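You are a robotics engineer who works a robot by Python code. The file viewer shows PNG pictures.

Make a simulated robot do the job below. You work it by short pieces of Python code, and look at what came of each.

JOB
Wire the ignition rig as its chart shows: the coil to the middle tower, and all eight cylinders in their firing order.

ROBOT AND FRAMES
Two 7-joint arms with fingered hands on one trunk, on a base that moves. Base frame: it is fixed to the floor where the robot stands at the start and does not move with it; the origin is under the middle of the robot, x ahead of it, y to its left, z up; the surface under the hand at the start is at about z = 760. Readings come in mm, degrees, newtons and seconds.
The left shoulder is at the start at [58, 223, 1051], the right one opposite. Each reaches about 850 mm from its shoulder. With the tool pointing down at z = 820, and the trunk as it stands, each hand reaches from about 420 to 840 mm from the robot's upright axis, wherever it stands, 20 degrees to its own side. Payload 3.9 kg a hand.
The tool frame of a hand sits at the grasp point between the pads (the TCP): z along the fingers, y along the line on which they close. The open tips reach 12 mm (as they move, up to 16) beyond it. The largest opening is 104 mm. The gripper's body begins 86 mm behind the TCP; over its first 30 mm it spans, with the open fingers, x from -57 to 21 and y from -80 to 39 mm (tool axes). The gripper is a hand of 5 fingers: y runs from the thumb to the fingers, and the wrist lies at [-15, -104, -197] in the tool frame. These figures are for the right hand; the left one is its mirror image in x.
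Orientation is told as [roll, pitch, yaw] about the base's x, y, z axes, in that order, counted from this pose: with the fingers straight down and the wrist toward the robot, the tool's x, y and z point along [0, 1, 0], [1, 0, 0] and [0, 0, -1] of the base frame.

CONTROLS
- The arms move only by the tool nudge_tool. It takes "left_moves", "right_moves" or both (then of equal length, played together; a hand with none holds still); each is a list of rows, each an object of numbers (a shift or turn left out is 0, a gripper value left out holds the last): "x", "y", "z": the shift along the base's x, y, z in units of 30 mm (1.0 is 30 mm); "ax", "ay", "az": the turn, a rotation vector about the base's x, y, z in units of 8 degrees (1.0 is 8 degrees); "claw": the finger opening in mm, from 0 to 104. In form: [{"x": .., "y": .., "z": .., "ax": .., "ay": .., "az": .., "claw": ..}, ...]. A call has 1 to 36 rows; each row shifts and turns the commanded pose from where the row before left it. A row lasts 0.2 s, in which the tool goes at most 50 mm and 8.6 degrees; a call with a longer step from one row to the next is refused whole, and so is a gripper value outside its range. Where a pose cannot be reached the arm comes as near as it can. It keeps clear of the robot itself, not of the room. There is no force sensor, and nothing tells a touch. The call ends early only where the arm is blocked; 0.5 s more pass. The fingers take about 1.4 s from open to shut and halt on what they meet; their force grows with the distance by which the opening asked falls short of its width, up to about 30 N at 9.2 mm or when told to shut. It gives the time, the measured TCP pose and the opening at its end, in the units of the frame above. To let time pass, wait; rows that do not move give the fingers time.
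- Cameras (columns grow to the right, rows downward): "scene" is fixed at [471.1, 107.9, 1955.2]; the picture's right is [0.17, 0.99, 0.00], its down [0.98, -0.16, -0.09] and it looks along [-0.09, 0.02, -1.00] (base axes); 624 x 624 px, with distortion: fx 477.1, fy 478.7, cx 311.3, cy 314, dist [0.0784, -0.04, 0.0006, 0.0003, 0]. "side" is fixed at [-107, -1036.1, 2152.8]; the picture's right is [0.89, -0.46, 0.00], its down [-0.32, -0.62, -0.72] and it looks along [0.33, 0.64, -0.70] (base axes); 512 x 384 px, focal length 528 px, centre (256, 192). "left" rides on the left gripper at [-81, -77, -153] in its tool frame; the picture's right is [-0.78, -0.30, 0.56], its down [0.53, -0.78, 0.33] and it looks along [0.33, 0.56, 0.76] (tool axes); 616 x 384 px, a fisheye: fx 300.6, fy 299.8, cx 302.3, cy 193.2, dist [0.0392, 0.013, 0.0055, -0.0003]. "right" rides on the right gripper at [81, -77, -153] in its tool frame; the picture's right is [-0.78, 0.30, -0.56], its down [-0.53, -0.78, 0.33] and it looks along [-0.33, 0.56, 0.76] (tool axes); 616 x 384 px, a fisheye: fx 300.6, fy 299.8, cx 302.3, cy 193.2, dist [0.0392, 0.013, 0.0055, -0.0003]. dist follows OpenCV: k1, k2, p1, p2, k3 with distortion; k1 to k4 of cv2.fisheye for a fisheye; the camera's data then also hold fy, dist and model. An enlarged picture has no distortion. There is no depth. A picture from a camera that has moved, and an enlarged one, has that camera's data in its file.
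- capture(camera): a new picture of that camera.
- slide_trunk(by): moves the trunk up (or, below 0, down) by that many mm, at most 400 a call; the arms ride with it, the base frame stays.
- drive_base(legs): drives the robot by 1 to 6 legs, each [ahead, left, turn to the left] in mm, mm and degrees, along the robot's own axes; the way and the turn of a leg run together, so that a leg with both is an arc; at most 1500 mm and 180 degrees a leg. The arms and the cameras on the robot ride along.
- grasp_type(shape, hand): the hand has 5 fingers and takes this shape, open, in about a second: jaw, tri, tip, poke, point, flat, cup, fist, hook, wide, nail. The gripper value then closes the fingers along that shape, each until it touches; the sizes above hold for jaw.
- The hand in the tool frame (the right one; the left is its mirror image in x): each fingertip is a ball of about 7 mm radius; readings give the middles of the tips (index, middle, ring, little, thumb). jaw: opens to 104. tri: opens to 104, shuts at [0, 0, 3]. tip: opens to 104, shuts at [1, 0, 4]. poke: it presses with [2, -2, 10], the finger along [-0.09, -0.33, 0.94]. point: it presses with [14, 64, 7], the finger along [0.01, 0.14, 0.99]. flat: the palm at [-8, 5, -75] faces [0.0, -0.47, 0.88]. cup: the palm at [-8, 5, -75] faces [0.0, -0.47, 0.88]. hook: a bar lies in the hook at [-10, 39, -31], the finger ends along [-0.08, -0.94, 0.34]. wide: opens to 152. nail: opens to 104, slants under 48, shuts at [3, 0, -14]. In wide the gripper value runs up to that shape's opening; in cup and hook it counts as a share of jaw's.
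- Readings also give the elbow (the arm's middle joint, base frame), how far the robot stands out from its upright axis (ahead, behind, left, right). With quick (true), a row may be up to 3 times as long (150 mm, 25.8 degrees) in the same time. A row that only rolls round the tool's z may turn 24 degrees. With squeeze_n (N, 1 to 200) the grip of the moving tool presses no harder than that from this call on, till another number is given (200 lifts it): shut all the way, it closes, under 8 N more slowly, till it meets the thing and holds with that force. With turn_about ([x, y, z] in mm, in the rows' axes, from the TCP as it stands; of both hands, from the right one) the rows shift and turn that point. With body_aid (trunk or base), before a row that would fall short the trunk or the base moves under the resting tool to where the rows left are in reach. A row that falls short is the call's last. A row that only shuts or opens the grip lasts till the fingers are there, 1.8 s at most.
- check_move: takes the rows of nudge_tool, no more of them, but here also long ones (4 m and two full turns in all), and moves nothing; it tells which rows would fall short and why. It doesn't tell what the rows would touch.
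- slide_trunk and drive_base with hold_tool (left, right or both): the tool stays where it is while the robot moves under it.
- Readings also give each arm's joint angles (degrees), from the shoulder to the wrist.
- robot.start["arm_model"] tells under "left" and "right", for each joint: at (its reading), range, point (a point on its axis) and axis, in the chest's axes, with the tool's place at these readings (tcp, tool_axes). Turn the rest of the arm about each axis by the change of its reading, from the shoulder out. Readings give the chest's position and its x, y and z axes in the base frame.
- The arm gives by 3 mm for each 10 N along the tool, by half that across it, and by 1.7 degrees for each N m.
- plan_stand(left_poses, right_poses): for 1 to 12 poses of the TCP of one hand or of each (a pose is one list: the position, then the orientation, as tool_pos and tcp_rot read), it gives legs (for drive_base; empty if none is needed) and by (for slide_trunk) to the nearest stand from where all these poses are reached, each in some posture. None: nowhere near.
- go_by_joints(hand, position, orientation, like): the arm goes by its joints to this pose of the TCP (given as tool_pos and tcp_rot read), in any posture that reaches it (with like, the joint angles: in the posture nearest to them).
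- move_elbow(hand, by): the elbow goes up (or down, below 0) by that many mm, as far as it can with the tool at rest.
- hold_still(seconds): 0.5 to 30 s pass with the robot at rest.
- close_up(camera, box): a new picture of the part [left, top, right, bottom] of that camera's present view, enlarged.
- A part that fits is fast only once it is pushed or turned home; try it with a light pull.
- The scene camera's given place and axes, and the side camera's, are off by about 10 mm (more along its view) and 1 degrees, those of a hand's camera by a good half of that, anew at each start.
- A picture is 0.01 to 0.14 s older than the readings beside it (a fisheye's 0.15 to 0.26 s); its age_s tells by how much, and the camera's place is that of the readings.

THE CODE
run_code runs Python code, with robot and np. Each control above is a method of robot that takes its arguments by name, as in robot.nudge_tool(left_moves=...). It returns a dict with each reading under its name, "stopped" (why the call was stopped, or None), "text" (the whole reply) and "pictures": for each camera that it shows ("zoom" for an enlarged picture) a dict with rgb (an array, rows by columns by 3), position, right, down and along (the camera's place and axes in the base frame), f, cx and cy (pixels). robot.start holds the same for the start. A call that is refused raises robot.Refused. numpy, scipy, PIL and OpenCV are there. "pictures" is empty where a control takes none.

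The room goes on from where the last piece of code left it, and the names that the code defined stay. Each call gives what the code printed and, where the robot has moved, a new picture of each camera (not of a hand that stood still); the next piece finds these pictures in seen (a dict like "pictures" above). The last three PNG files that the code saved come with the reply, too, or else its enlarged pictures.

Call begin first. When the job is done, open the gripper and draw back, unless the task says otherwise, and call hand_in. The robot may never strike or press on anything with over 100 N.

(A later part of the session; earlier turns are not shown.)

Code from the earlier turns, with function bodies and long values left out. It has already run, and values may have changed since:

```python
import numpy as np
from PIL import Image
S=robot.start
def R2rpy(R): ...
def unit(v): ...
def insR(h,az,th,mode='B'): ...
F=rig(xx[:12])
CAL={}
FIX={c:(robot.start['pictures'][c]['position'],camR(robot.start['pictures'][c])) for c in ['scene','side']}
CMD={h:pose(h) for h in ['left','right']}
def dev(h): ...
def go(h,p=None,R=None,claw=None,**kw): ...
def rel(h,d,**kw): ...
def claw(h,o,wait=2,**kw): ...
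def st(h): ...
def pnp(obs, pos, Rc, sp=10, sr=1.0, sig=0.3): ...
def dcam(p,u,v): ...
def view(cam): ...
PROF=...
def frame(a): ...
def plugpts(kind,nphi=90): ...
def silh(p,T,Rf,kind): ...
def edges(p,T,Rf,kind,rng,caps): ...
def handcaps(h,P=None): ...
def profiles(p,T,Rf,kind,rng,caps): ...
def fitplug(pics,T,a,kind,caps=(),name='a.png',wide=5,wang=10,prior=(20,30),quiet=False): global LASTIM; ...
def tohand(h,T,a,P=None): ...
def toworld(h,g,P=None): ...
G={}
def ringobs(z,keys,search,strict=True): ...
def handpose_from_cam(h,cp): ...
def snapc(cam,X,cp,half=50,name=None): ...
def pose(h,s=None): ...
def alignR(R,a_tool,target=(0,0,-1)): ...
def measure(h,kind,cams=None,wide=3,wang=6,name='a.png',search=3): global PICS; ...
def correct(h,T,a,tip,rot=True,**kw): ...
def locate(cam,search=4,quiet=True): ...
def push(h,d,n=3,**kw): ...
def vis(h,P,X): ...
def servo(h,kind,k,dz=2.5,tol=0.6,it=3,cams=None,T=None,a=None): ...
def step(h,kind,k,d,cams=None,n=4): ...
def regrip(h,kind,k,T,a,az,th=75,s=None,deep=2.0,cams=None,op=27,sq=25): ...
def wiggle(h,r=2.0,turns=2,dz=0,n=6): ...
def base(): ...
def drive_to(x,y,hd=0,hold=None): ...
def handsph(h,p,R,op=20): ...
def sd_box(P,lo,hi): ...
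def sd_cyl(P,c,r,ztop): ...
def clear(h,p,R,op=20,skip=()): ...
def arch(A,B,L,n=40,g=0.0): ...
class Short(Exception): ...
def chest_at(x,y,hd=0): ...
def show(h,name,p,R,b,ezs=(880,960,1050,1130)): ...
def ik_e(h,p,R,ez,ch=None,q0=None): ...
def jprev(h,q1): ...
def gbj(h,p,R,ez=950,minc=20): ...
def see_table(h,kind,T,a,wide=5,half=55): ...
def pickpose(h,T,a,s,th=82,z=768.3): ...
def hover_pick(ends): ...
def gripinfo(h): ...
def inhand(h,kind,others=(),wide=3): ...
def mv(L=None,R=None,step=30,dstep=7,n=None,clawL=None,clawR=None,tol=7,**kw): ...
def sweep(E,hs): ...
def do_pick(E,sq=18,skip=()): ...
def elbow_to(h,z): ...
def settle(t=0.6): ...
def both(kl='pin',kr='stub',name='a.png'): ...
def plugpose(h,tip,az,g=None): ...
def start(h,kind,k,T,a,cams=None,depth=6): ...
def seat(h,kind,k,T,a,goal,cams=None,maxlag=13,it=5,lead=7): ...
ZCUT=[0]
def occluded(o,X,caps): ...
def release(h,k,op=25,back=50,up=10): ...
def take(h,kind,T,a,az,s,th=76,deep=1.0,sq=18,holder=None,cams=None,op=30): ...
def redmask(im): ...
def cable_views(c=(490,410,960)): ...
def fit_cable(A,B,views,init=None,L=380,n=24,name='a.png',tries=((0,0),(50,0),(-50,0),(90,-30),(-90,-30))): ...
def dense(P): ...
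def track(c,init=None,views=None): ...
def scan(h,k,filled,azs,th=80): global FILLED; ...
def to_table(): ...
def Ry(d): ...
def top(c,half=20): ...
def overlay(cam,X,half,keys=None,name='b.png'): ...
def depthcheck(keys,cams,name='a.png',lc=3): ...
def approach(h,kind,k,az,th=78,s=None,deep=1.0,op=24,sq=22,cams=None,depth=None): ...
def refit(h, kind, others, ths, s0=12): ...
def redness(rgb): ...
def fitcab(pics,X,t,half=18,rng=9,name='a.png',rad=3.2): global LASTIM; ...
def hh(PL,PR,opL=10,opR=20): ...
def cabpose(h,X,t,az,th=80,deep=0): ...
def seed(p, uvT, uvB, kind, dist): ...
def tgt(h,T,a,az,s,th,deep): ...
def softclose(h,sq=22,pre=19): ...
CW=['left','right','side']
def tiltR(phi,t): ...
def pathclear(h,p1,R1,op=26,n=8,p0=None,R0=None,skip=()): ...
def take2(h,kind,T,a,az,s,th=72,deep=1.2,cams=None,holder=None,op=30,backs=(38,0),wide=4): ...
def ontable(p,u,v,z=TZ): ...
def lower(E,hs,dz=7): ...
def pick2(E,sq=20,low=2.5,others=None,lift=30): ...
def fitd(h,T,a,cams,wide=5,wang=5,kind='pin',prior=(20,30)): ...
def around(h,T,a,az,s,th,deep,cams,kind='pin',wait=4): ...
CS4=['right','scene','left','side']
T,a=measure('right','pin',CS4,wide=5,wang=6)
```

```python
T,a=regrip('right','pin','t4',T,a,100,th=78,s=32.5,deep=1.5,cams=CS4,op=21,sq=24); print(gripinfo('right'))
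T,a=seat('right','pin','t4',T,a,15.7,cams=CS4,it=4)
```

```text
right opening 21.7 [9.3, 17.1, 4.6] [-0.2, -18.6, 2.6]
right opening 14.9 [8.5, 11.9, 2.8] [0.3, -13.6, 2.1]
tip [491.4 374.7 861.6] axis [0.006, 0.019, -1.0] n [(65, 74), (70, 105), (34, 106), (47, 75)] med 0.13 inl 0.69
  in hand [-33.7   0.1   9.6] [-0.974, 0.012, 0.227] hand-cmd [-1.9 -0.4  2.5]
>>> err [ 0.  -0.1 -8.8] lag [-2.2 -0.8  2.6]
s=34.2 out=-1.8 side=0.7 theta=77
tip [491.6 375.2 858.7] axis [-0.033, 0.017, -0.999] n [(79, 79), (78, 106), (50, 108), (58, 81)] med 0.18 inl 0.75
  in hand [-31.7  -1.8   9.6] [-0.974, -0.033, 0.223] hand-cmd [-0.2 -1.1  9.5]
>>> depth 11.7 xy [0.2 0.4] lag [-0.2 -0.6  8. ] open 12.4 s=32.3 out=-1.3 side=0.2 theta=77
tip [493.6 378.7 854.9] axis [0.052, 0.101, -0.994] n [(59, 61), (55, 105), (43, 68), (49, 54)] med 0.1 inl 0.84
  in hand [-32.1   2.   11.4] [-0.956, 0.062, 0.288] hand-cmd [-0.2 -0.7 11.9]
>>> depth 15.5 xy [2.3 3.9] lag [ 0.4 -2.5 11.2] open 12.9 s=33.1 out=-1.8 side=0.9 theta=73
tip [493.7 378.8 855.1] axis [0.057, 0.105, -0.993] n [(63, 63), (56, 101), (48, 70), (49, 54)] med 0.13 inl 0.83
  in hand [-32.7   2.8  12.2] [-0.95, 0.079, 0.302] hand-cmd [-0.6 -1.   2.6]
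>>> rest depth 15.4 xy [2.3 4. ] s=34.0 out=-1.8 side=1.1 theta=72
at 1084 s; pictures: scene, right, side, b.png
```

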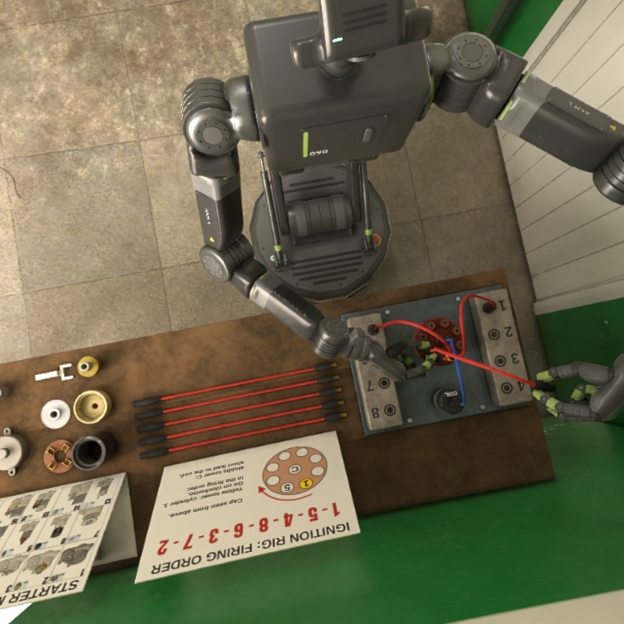

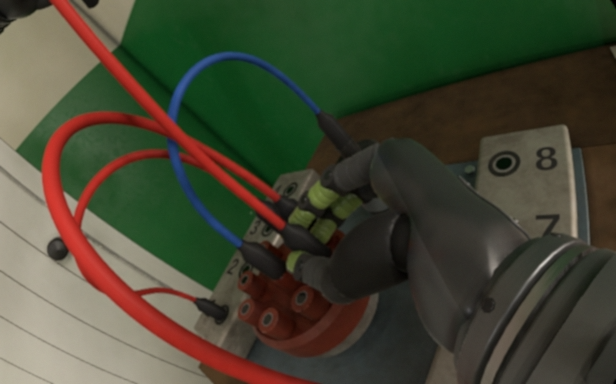

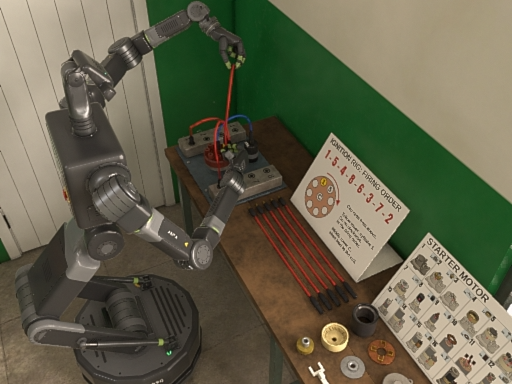

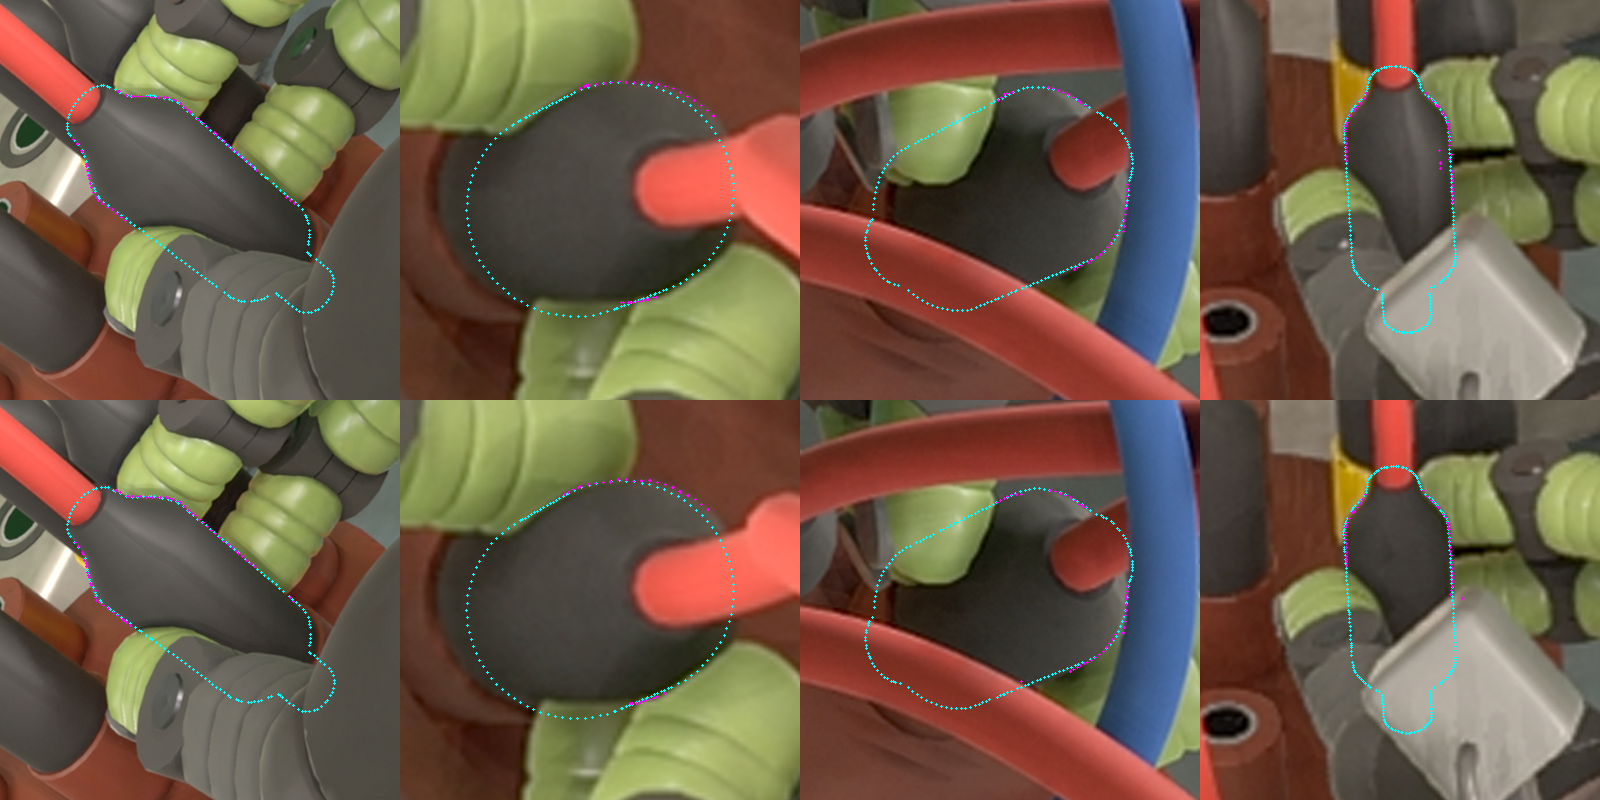

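```python
def meas_in(h,kind,k,cams,wide=4,name=None):
    cps={c:(locate(c,3) if c in CAL else FIX[c]) for c in cams}
    P=handpose_from_cam(h,cps[h]); T,a=toworld(h,G[h],P); L=PROF[kind]['L']
    z=min(max(T[2],F[k][2]-L-1.2),F[k][2]); T=np.r_[F[k][:2],z]; a=np.array([0,0,-1.]); c=T-a*(L+12)
    pics=[snapc(q,c,cps[q],43 if q=='side' else 52) for q in cams]; best=None
    import io,contextlib
    for dz in (0,2.5,5):
        f=io.StringIO()
        with contextlib.redirect_stdout(f): T1,a1=fitplug(pics,T+[0,0,dz],a,kind,caps=handcaps(h,P),name=None,wide=2,wang=0.5,prior=(20,0.25))
        t=f.getvalue(); n=eval(t.split(' n ')[1].split(' med')[0]); sc=sum(x[0] for x in n)*float(t.split('inl')[1])/sum(x[1] for x in n)-0.05*np.hypot(*(T1-F[k])[:2])
        if best is None or sc>best[0]: best=(sc,T1,a1,LASTIM)
    sc,T,a,im=best; globals()['LASTIM']=im; G[h]=tohand(h,T,a,P)
    print('>>> depth %.1f'%(F[k]-T)[2],'xy',(T-F[k])[:2],'score %.2f'%sc,'hand z %.1f'%(P[0][2]-F[k][2]),'lag',dev(h)[0],'open',S[h+'_opening'],gripinfo(h))
    if name: Image.fromarray(im).save(name)
    return T,a
def seat2(h,kind,k,T,cams,it=6,lead=10,maxlag=12.5):
    home=PROF[kind]['L']+1.0; ims=[]; d=(F[k]-T)[2]; done=False
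    for i in range(it):
        lag=dev(h)[0][2]; dz=float(np.clip(min(max(home-d,0)+lead-lag+(1.0*i if d<home-0.6 else 0),maxlag+min(max(home-d,0),5)-lag),0,14))
        push(h,[0,0,-dz*0.5],n=3); wiggle(h,2.0,2,dz=dz*0.5); settle(0.5)
        T,a=meas_in(h,kind,k,cams); ims.append(LASTIM); d1=(F[k]-T)[2]
        if np.hypot(*(T-F[k])[:2])>2.5 or dev(h)[0][2]>17: break
        if d1>home-0.7 and d1-d<0.35: done=True; break
        d=d1
    lag=dev(h)[0][2]
    if lag>2: push(h,[0,0,lag-1],n=3); settle(0.5)
    T,a=meas_in(h,kind,k,cams); ims.append(LASTIM); print('HOME' if done else 'NOT CONFIRMED')
    Image.fromarray(LASTIM).save('b.png'); return T,a
T,a=meas_in('right','pin','t4',CS4,name='a.png')
T,a=seat2('right','pin','t4',T,CS4,it=4)
```

```text
>>> depth 15.9 xy [ 0.1 -0.5] score 0.59 hand z 19.2 lag [-0.5 -1.   1.4] open 13.0 s=34.3 out=-2.6 side=0.5 theta=78
>>> depth 15.9 xy [ 0.2 -0.3] score 0.57 hand z 17.3 lag [-0.3  0.3  9.3] open 12.9 s=32.5 out=-2.6 side=0.6 theta=78
>>> depth 15.9 xy [ 0.2 -0.5] score 0.61 hand z 18.6 lag [-0.4 -0.4  1.2] open 12.9 s=33.8 out=-2.8 side=0.6 theta=78
HOME
at 1090 s; pictures: scene, side, a.png, b.png
```

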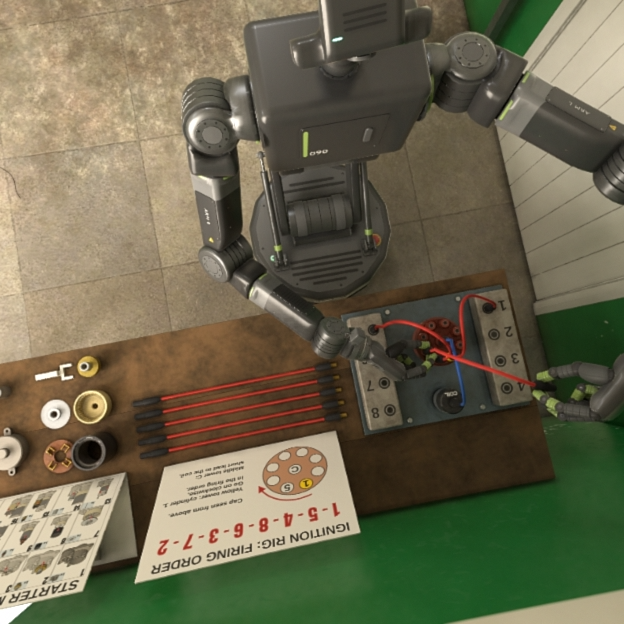

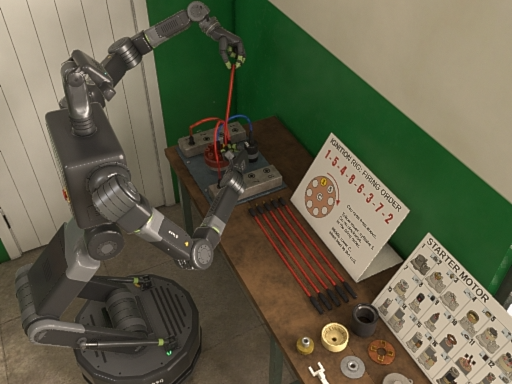

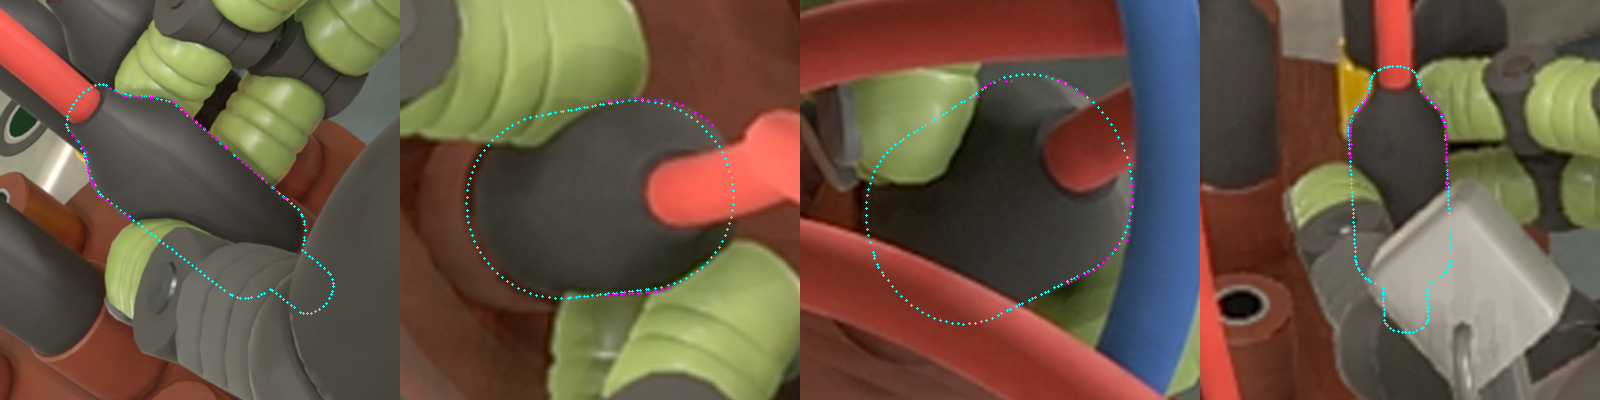

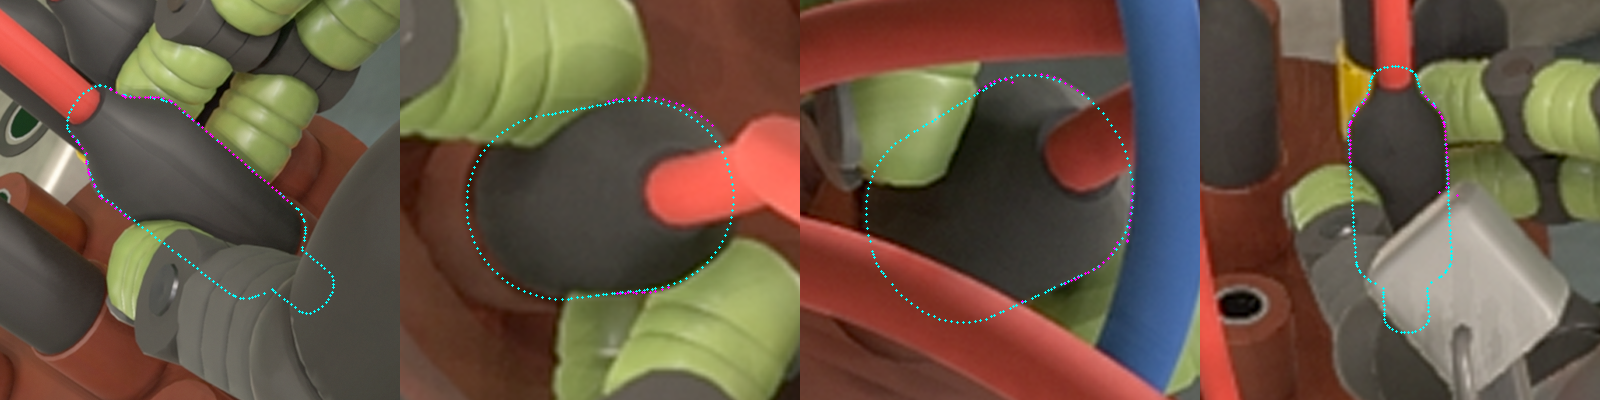

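```python
release('right','t4',op=21,back=75,up=8); ZCUT[0]=0
inhand('left','stub',[],wide=3); Image.fromarray(LASTIM).save('a.png')
p,R=plugpose('left',F['w4']+[0,0,3],-88); print(p,R2rpy(R),clear('left',p,R,op=12,skip=('w4',)),clear('left',p-[0,0,16],R,op=12,skip=('w4',)))
for b in [(-4,240),(-5,330),(10,400)]:
    show('left',str(b),p,R,b,ezs=(900,980,1060))
    show('left','  70',F['w4']+[0,3,18],insR('left',-88,70),b,ezs=(900,980,1060))
    show('right','obs',[590,310,940],insR('right',90,65),b,ezs=(900,980))
P=(np.array([590,310,940.]),insR('right',90,65)); print(vis('right',P,F['w4']+[0,0,20]),clear('right',*P))
```

```text
right opening 20.7 [9.1, 17.3, 3.7] [-1.6, -18.9, 3.3]
  in hand left [43.9 -0.4  6.4] [0.996, 0.051, 0.069] s=43.9 out=-0.2 side=-1.7 theta=86
[613.3 557.4 862.5] [-86.1   2.9   2. ] [('headL', 9.5), ('table', 53.7), ('coilbody', 103.0), ('coil', 123.3)] [('headL', 0.2), ('table', 38.2), ('coilbody', 102.4), ('coil', 123.3)]
left (-4, 240) [51, 24, 20, 20, 88, -80, -16] e4 m18 el[254, 603, 975] | [55, 25, 18, 13, 89, -80, -20] e2 m11 el[263, 609, 993] | [61, 27, 16, 2, 89, -80, -26] e2 m0 el[275, 616, 1020]
left   70 [47, 22, 21, 32, 76, -77, -19] e2 m30 el[243, 594, 956] | [49, 35, -28, 30, 124, -65, -22] e0 m28 el[230, 641, 980] | [58, 41, -69, 30, 164, -59, -31] e0 m0 el[236, 663, 1013]
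right obs [38, 0, -20, 82, 47, -53, 41] e0 m23 el[221, 25, 900] | [56, 22, -59, 82, 58, -28, 70] e0 m23 el[273, -89, 980]
left (-5, 330) [40, 14, 17, 45, 87, -73, -5] e0 m37 el[225, 638, 918] | [49, 38, -56, 44, 164, -51, -22] e0 m0 el[221, 740, 980] | [50, 38, -56, 44, 164, -51, -22] e1 m0 el[222, 741, 981]
left   70 [38, 13, 17, 52, 74, -71, -8] e0 m36 el[219, 633, 910] | [48, 40, -52, 52, 144, -43, -19] e0 m20 el[211, 750, 980] | [55, 43, -70, 52, 164, -40, -28] e1 m0 el[222, 762, 1007]
right obs [36, 11, -16, 85, 59, -55, 36] e0 m34 el[213, 52, 900] | [52, 32, -52, 85, 76, -30, 52] e0 m25 el[242, -53, 980]
left (10, 400) [32, 21, -12, 60, 110, -52, 0] e0 m44 el[201, 737, 900] | [45, 38, -57, 60, 164, -37, -23] e0 m0 el[223, 812, 967] | [46, 38, -57, 60, 164, -37, -22] e1 m0 el[223, 813, 969]
left   70 [32, 22, -13, 65, 94, -50, 3] e0 m45 el[197, 743, 900] | [48, 41, -60, 65, 147, -28, -17] e0 m17 el[223, 824, 980] | [54, 43, -73, 65, 164, -26, -27] e1 m0 el[234, 832, 1002]
right obs [33, 19, -12, 89, 68, -58, 33] e0 m42 el[208, 75, 900] | [46, 40, -46, 89, 88, -33, 40] e0 m28 el[223, -23, 980]
(array([200.5, 262.4]), 80, 447) [('cabb', 86.3), ('coil', 87.5), ('t4', 89.4), ('t5', 90.2)]
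at 1094 s; pictures: scene, right, side, a.png
```

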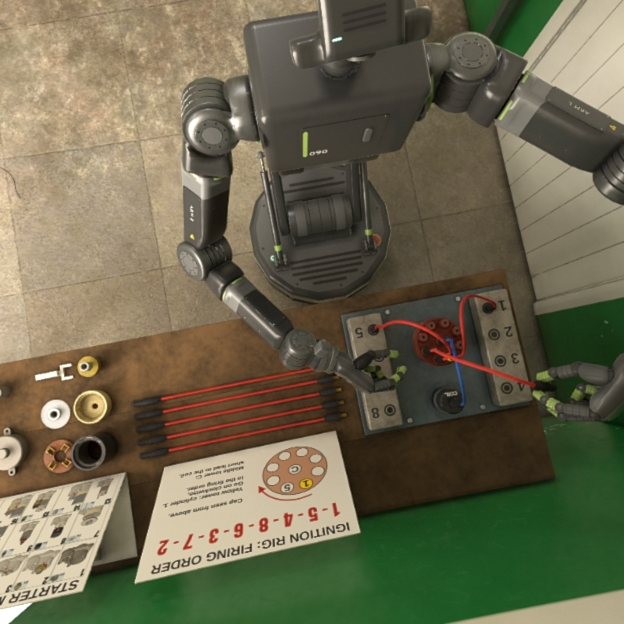

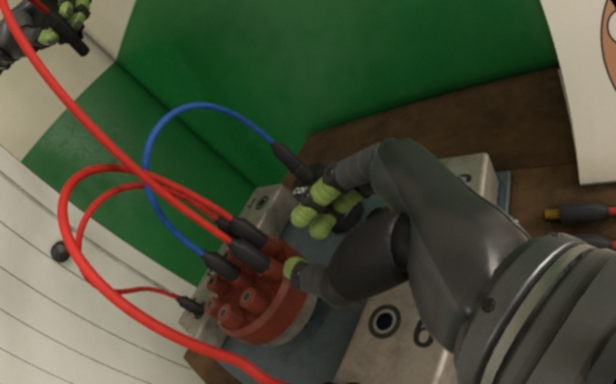

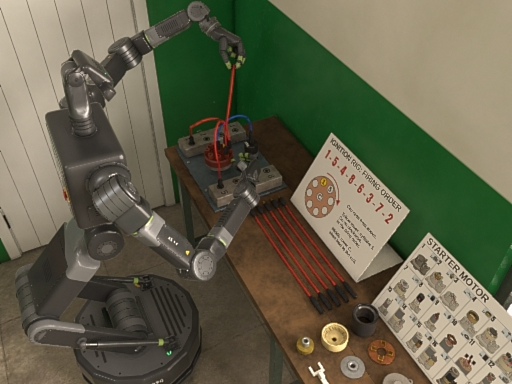

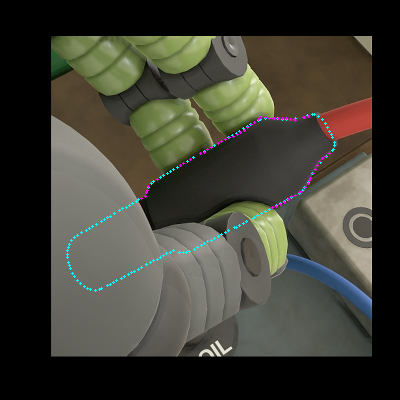

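```python
go('right',[570,285,945],insR('right',92,66),step=12)
drive_to(0,360,hold='both')
elbow_to('left',1080)
go('left',[600,525,1090],insR('left',-100,55),step=12,dstep=4); elbow_to('left',1010)
go('left',[612,560,980],insR('left',-88,72),step=12,dstep=4); elbow_to('left',930)
p,R=plugpose('left',F['w4']+[0,0,22],-85)
mv(L=(p,R),R=([590,310,945],insR('right',90,65)),step=10,dstep=3); settle()
ZCUT[0]=F['w4'][2]+0.5
T,a=measure('left','stub',CW,wide=4,wang=6,search=5); st('left')
```

```text
base [ -3.2 359.7  -0.2]
left elbow [324.4, 688.1, 1085.8] [ 76.  21. -19.  76.  72. -94.  32.]
tip [612.3 558.6 836. ] axis [-0.044, 0.101, -0.994] n [(43, 78), (113, 131), (123, 151)] med 0.17 inl 0.79
  in hand [45.6 -1.1  3.4] [0.999, 0.019, -0.03] hand-cmd [2.8 1.4 0.1]
left cmd [613.1 557.5 881.5] [-86.1   2.9   5. ] dev [2.8 1.4 0.1] [0.3 0.2 0.2] open 11.1 tips [-8.8, 12.6, 4.2] [0.5, -14.0, 3.1] q [33, 14, 10, 60, 90, -63, 5] elb [199, 666, 895]
at 1111 s; pictures: scene, right, left, side, a.png
```

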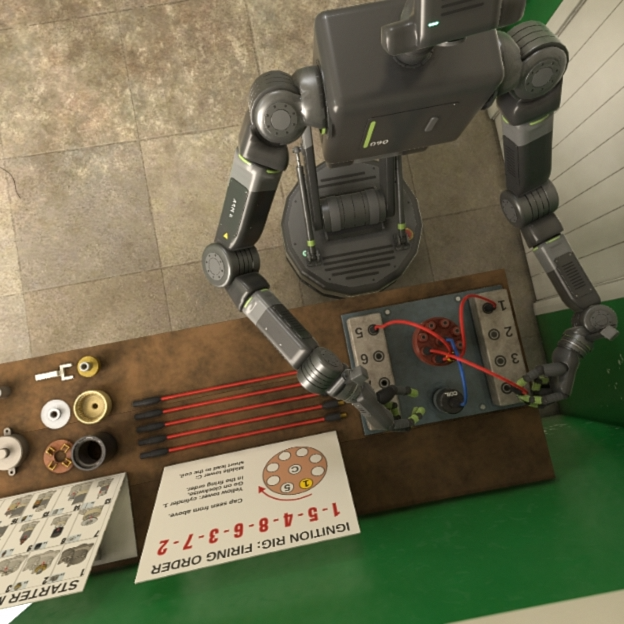

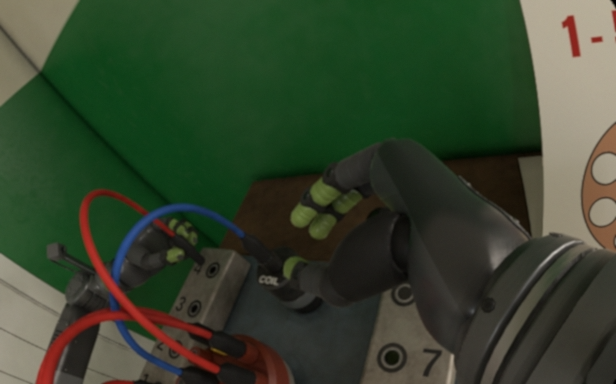

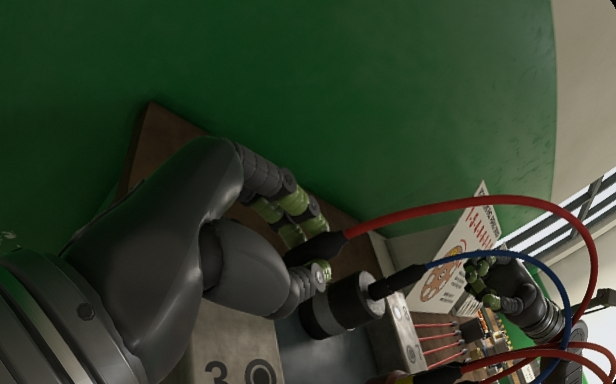

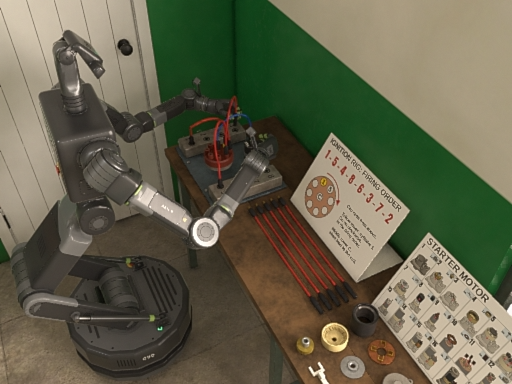

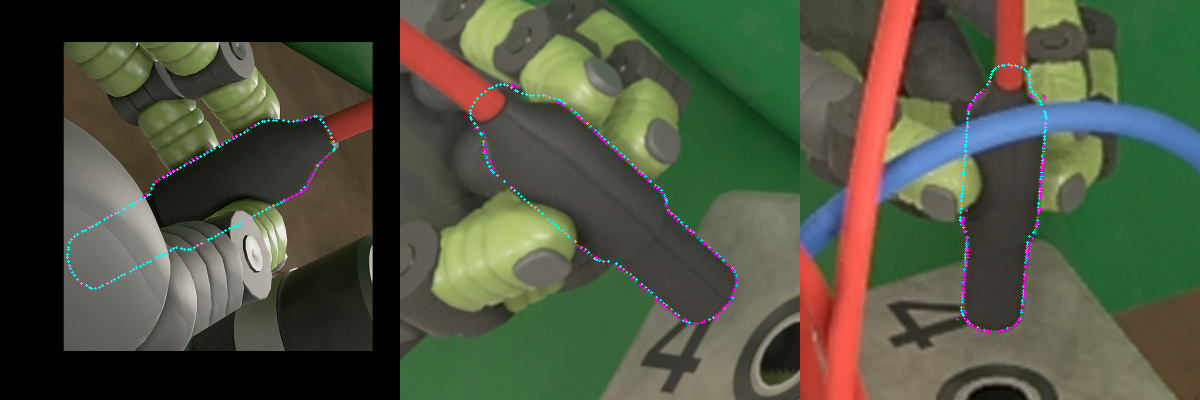

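```python
CW4=['left','right','side','scene']
correct('left',T,a,F['w4']+[0,0,8]); settle()
T,a=measure('left','stub',CW4,wide=3,wang=4,name='b.png'); print(T-F['w4'],clear('left',*pose('left'),op=12,skip=('w4',)))
T2,a2=fitplug(PICS[1:],T,a,'stub',caps=handcaps('left'),wide=2,wang=3,name=None); print(T2-F['w4'])
```

```text
tip [608.4 554.9 822.4] axis [-0.013, 0.012, -1.0] n [(49, 77), (123, 140), (149, 157), (116, 144)] med 0.18 inl 0.67
  in hand [45.1 -1.7  2.9] [0.999, 0.006, -0.042] hand-cmd [ 1.   1.8 -1.4]
[-2.3  1.   7. ] [('headL', 8.1), ('table', 50.1), ('coilbody', 104.7), ('cap', 124.3)]
tip [608.3 554.6 823.1] axis [-0.002, 0.036, -0.999] n [(130, 138), (150, 156), (117, 147)] med 0.16 inl 0.67
[-2.4  0.7  7.8]
at 1113 s; pictures: scene, left, side, b.png
```

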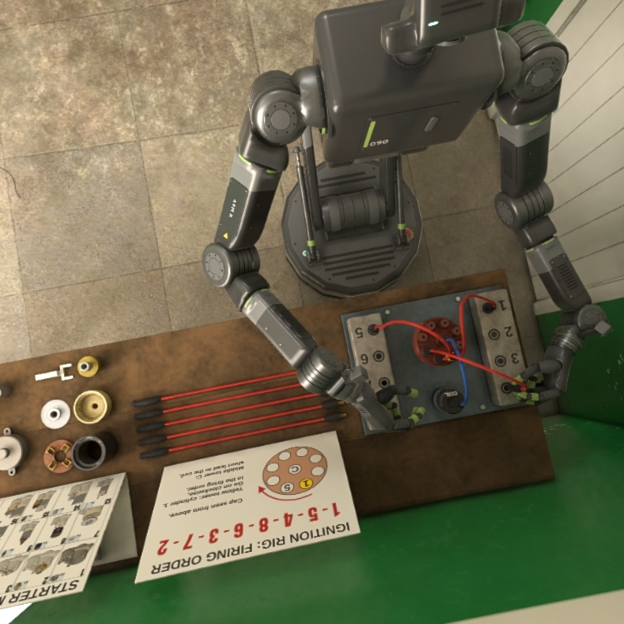

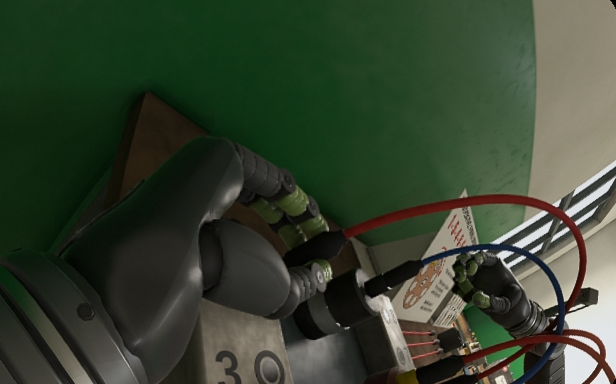

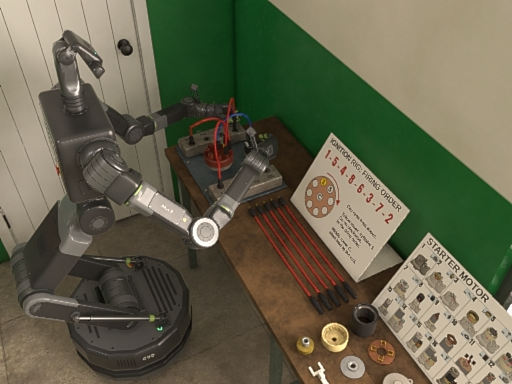

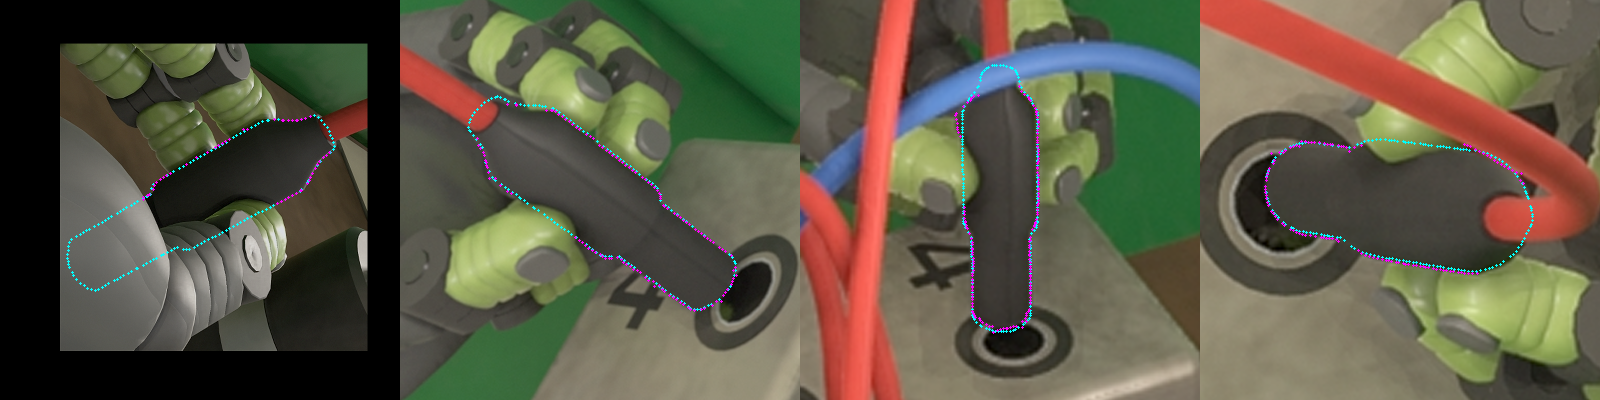

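```python
T,a=start('left','stub','w4',T,a,cams=CW4,depth=7); 
T,a=step('left','stub','w4',3.5,CW4,n=3); print(gripinfo('left'),clear('left',*pose('left'),op=12,skip=('w4',))); Image.fromarray(LASTIM).save('a.png')
```

```text
==> err [-2.32, 0.98, 7.01] tilt 1.0
tip [612.3 554.8 822.1] axis [0.025, 0.025, -0.999] n [(34, 72), (134, 136), (152, 156), (115, 143)] med 0.2 inl 0.67
  in hand [43.6  0.5  3.3] [0.998, 0.041, -0.044] hand-cmd [0.3 2.5 0.9]
==> err [1.58, 0.86, 6.72] tilt 2.0
tip [612.8 555.3 821.1] axis [0.003, 0.005, -1.0] n [(38, 72), (113, 133), (152, 156), (117, 140)] med 0.21 inl 0.6
  in hand [45.  -0.1  2.8] [0.999, 0.035, -0.04] hand-cmd [1.9 2.7 5. ]
==> err [2.06, 1.36, 5.72] tilt 0.3
left cmd [609.9 555.7 858.2] [-93.4   2.5   4.8] dev [3.5 4.3 6.6] [ 1.6 -0.9  0.1] open 10.1 tips [-7.9, 11.9, 3.5] [-0.1, -14.1, 1.9] q [34, 12, 13, 51, 96, -66, -4] elb [208, 655, 900]
["left joints allow a turn about the tool's z of: [20.0, -90.0]"]
Traceback (most recent call last):
  File "code49", line 10, in servo
    correct(h,T,a,np.r_[T[:2]-g*e[:2],F[k][2]+dz],rot=tilt>1.5); T=None
    ~~~~~~~^^^^^^^^^^^^^^^^^^^^^^^^^^^^^^^^^^^^^^^^^^^^^^^^^^^^
  File "code37", line 4, in correct
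    return go(h,np.array(tip)+Rd@(p-T),Rd@R,**{'step':4,'dstep':2,**kw})
  File "code19", line 24, in go
    return mv(**({'L':(p,R),'clawL':claw} if h=='left' else {'R':(p,R),'clawR':claw}),**kw)
  File "code62", line 22, in mv
    print([l for l in r['text'].split('\n') if not l.startswith(('left_','right_','chest','time','trunk','robot x','stands'))]); raise Short(str(bad))
                                                                                                                                 ^^^^^^^^^^^^^^^^^^^^^
Short: [('left', array([3.5, 4.3, 6.6]), array([ 1.6, -0.9,  0.1]))]
at 1116 s; pictures: scene, side, 3634_zoom.png, 3636_zoom.png, 3638_zoom.png
```

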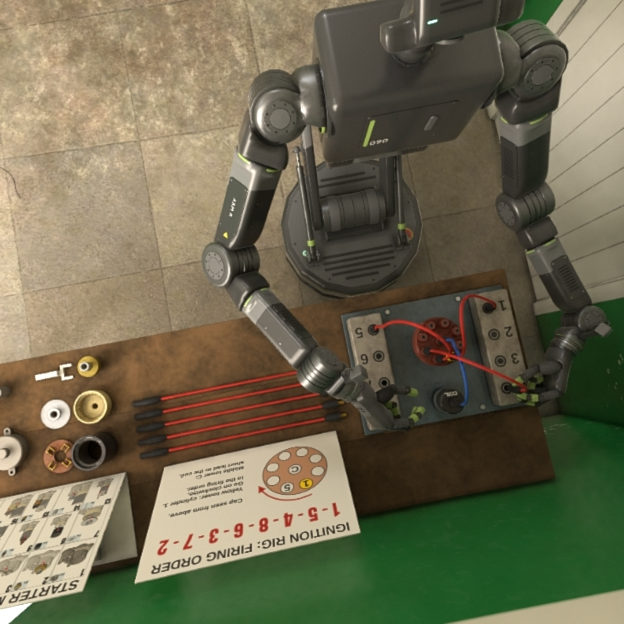

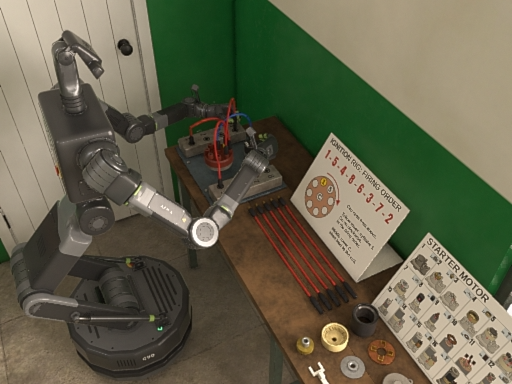

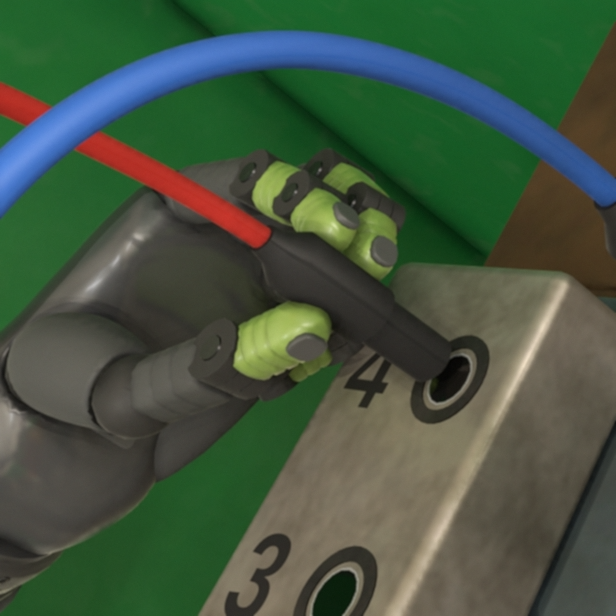

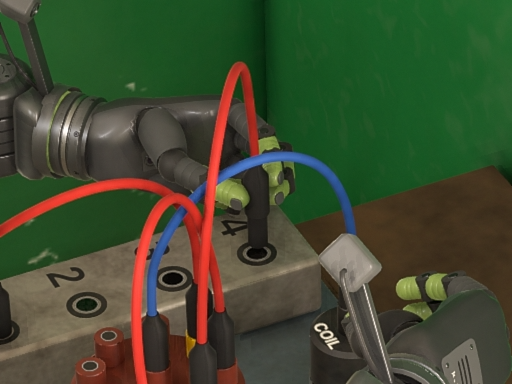

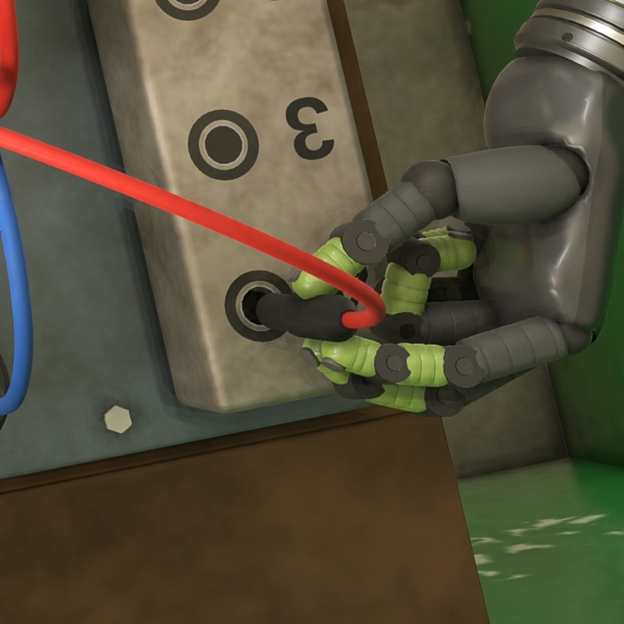

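```python
push('left',[0,0,20],n=4); settle()
T,a=measure('left','stub',CW4,wide=3,wang=4,name=None); print(gripinfo('left'))
def aim(h,T,a,tip,ax,**kw):
    p,R=CMD[h]; Rd=alignR(np.eye(3),a,ax); return go(h,np.array(tip)+Rd@(p-T),Rd@R,**{'step':4,'dstep':2,**kw})
back=-unit([CMD['left'][1][0,2],CMD['left'][1][1,2],0]); ax=unit(back*np.sin(np.radians(17))+[0,0,-np.cos(np.radians(17))])
aim('left',T,a,F['w4']+[0,0,7],ax); settle()
T,a=measure('left','stub',CW4,wide=3,wang=4,name='a.png'); print(T-F['w4'],gripinfo('left')); st('left')
```

```text
tip [609.7 550.9 832.5] axis [0.012, 0.007, -1.0] n [(40, 70), (143, 145), (134, 160), (117, 145)] med 0.18 inl 0.67
  in hand [44.   1.   3.1] [0.997, 0.054, -0.063] hand-cmd [ 0.2  0.9 -2. ]
s=43.9 out=2.3 side=-0.4 theta=94
tip [609.6 554.  822. ] axis [-0.054, 0.268, -0.962] n [(15, 77), (127, 135), (124, 132), (38, 131)] med 0.12 inl 0.83
  in hand [44.  -1.2  4. ] [0.999, 0.026, -0.036] hand-cmd [ 1.2  2.3 -2. ]
[-1.1  0.1  6.6] s=43.9 out=2.0 side=-1.3 theta=92
left cmd [612.6 545.5 867.5] [-76.7   3.    5.8] dev [ 1.3  1.9 -1.5] [ 0.4  0.1 -0.1] open 10.6 tips [-9.1, 12.1, 3.9] [0.7, -14.9, 3.1] q [32, 15, 5, 65, 83, -61, 8] elb [195, 666, 891]
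at 1120 s; pictures: scene, left, side, a.png
```

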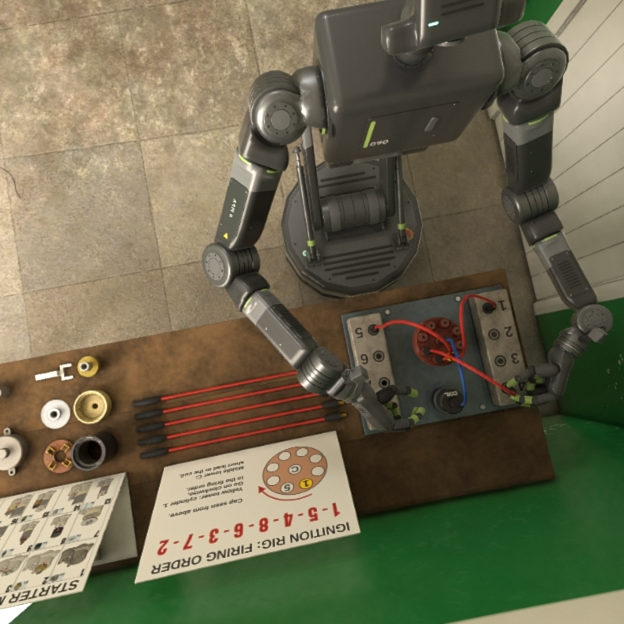

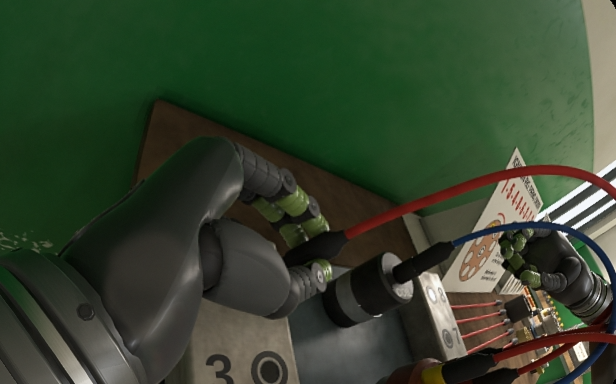

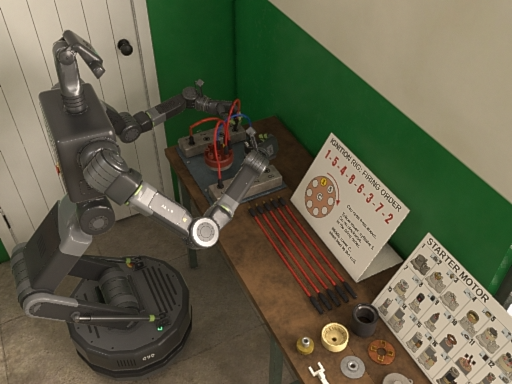

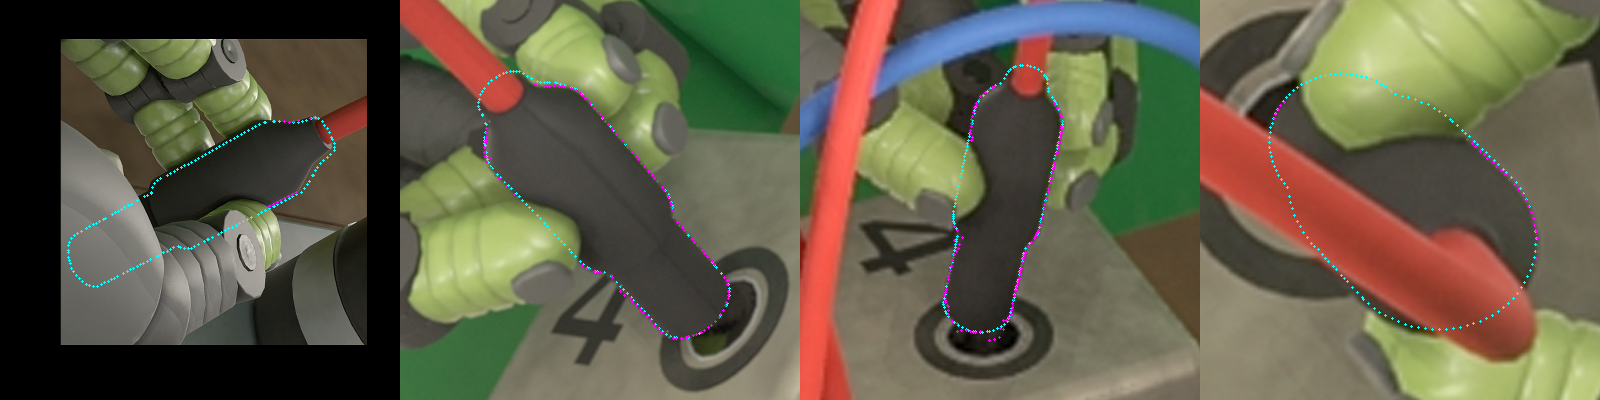

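```python
push('left',[1.2,0,-4],n=3); settle(0.5)
T,a=measure('left','stub',CW4,wide=3,wang=4,name='b.png'); e=T-F['w4']; print(e)
push('left',[-e[0]*0.7,-e[1]*0.7+0.4,-e[2]-5.5],n=6); settle(0.5)
T,a=measure('left','stub',CW4,wide=3,wang=4,name='a.png'); print(T-F['w4'],gripinfo('left')); st('left')
```

```text
tip [610.7 553.5 819.2] axis [-0.077, 0.274, -0.959] n [(51, 79), (128, 135), (124, 130), (50, 134)] med 0.14 inl 0.76
  in hand [43.7 -2.1  2.3] [0.999, 0.003, -0.048] hand-cmd [ 2.1  0.5 -1.4]
[-0.  -0.4  3.8]
tip [610.2 555.3 812.5] axis [-0.107, 0.278, -0.955] n [(53, 70), (103, 106), (96, 103), (39, 112)] med 0.14 inl 0.77
  in hand [43.3 -2.7  2.6] [0.998, -0.029, -0.055] hand-cmd [2.  2.  0.8]
[-0.6  1.4 -2.9] s=43.3 out=1.4 side=-0.4 theta=93
left cmd [613.8 546.2 854.2] [-76.7   3.    5.8] dev [2.  2.  0.8] [ 0.2 -0.  -0.1] open 10.9 tips [-9.2, 12.4, 3.7] [-1.0, -13.7, 2.2] q [33, 15, 6, 62, 83, -60, 6] elb [194, 668, 893]
at 1124 s; pictures: scene, left, side, b.png, a.png
```

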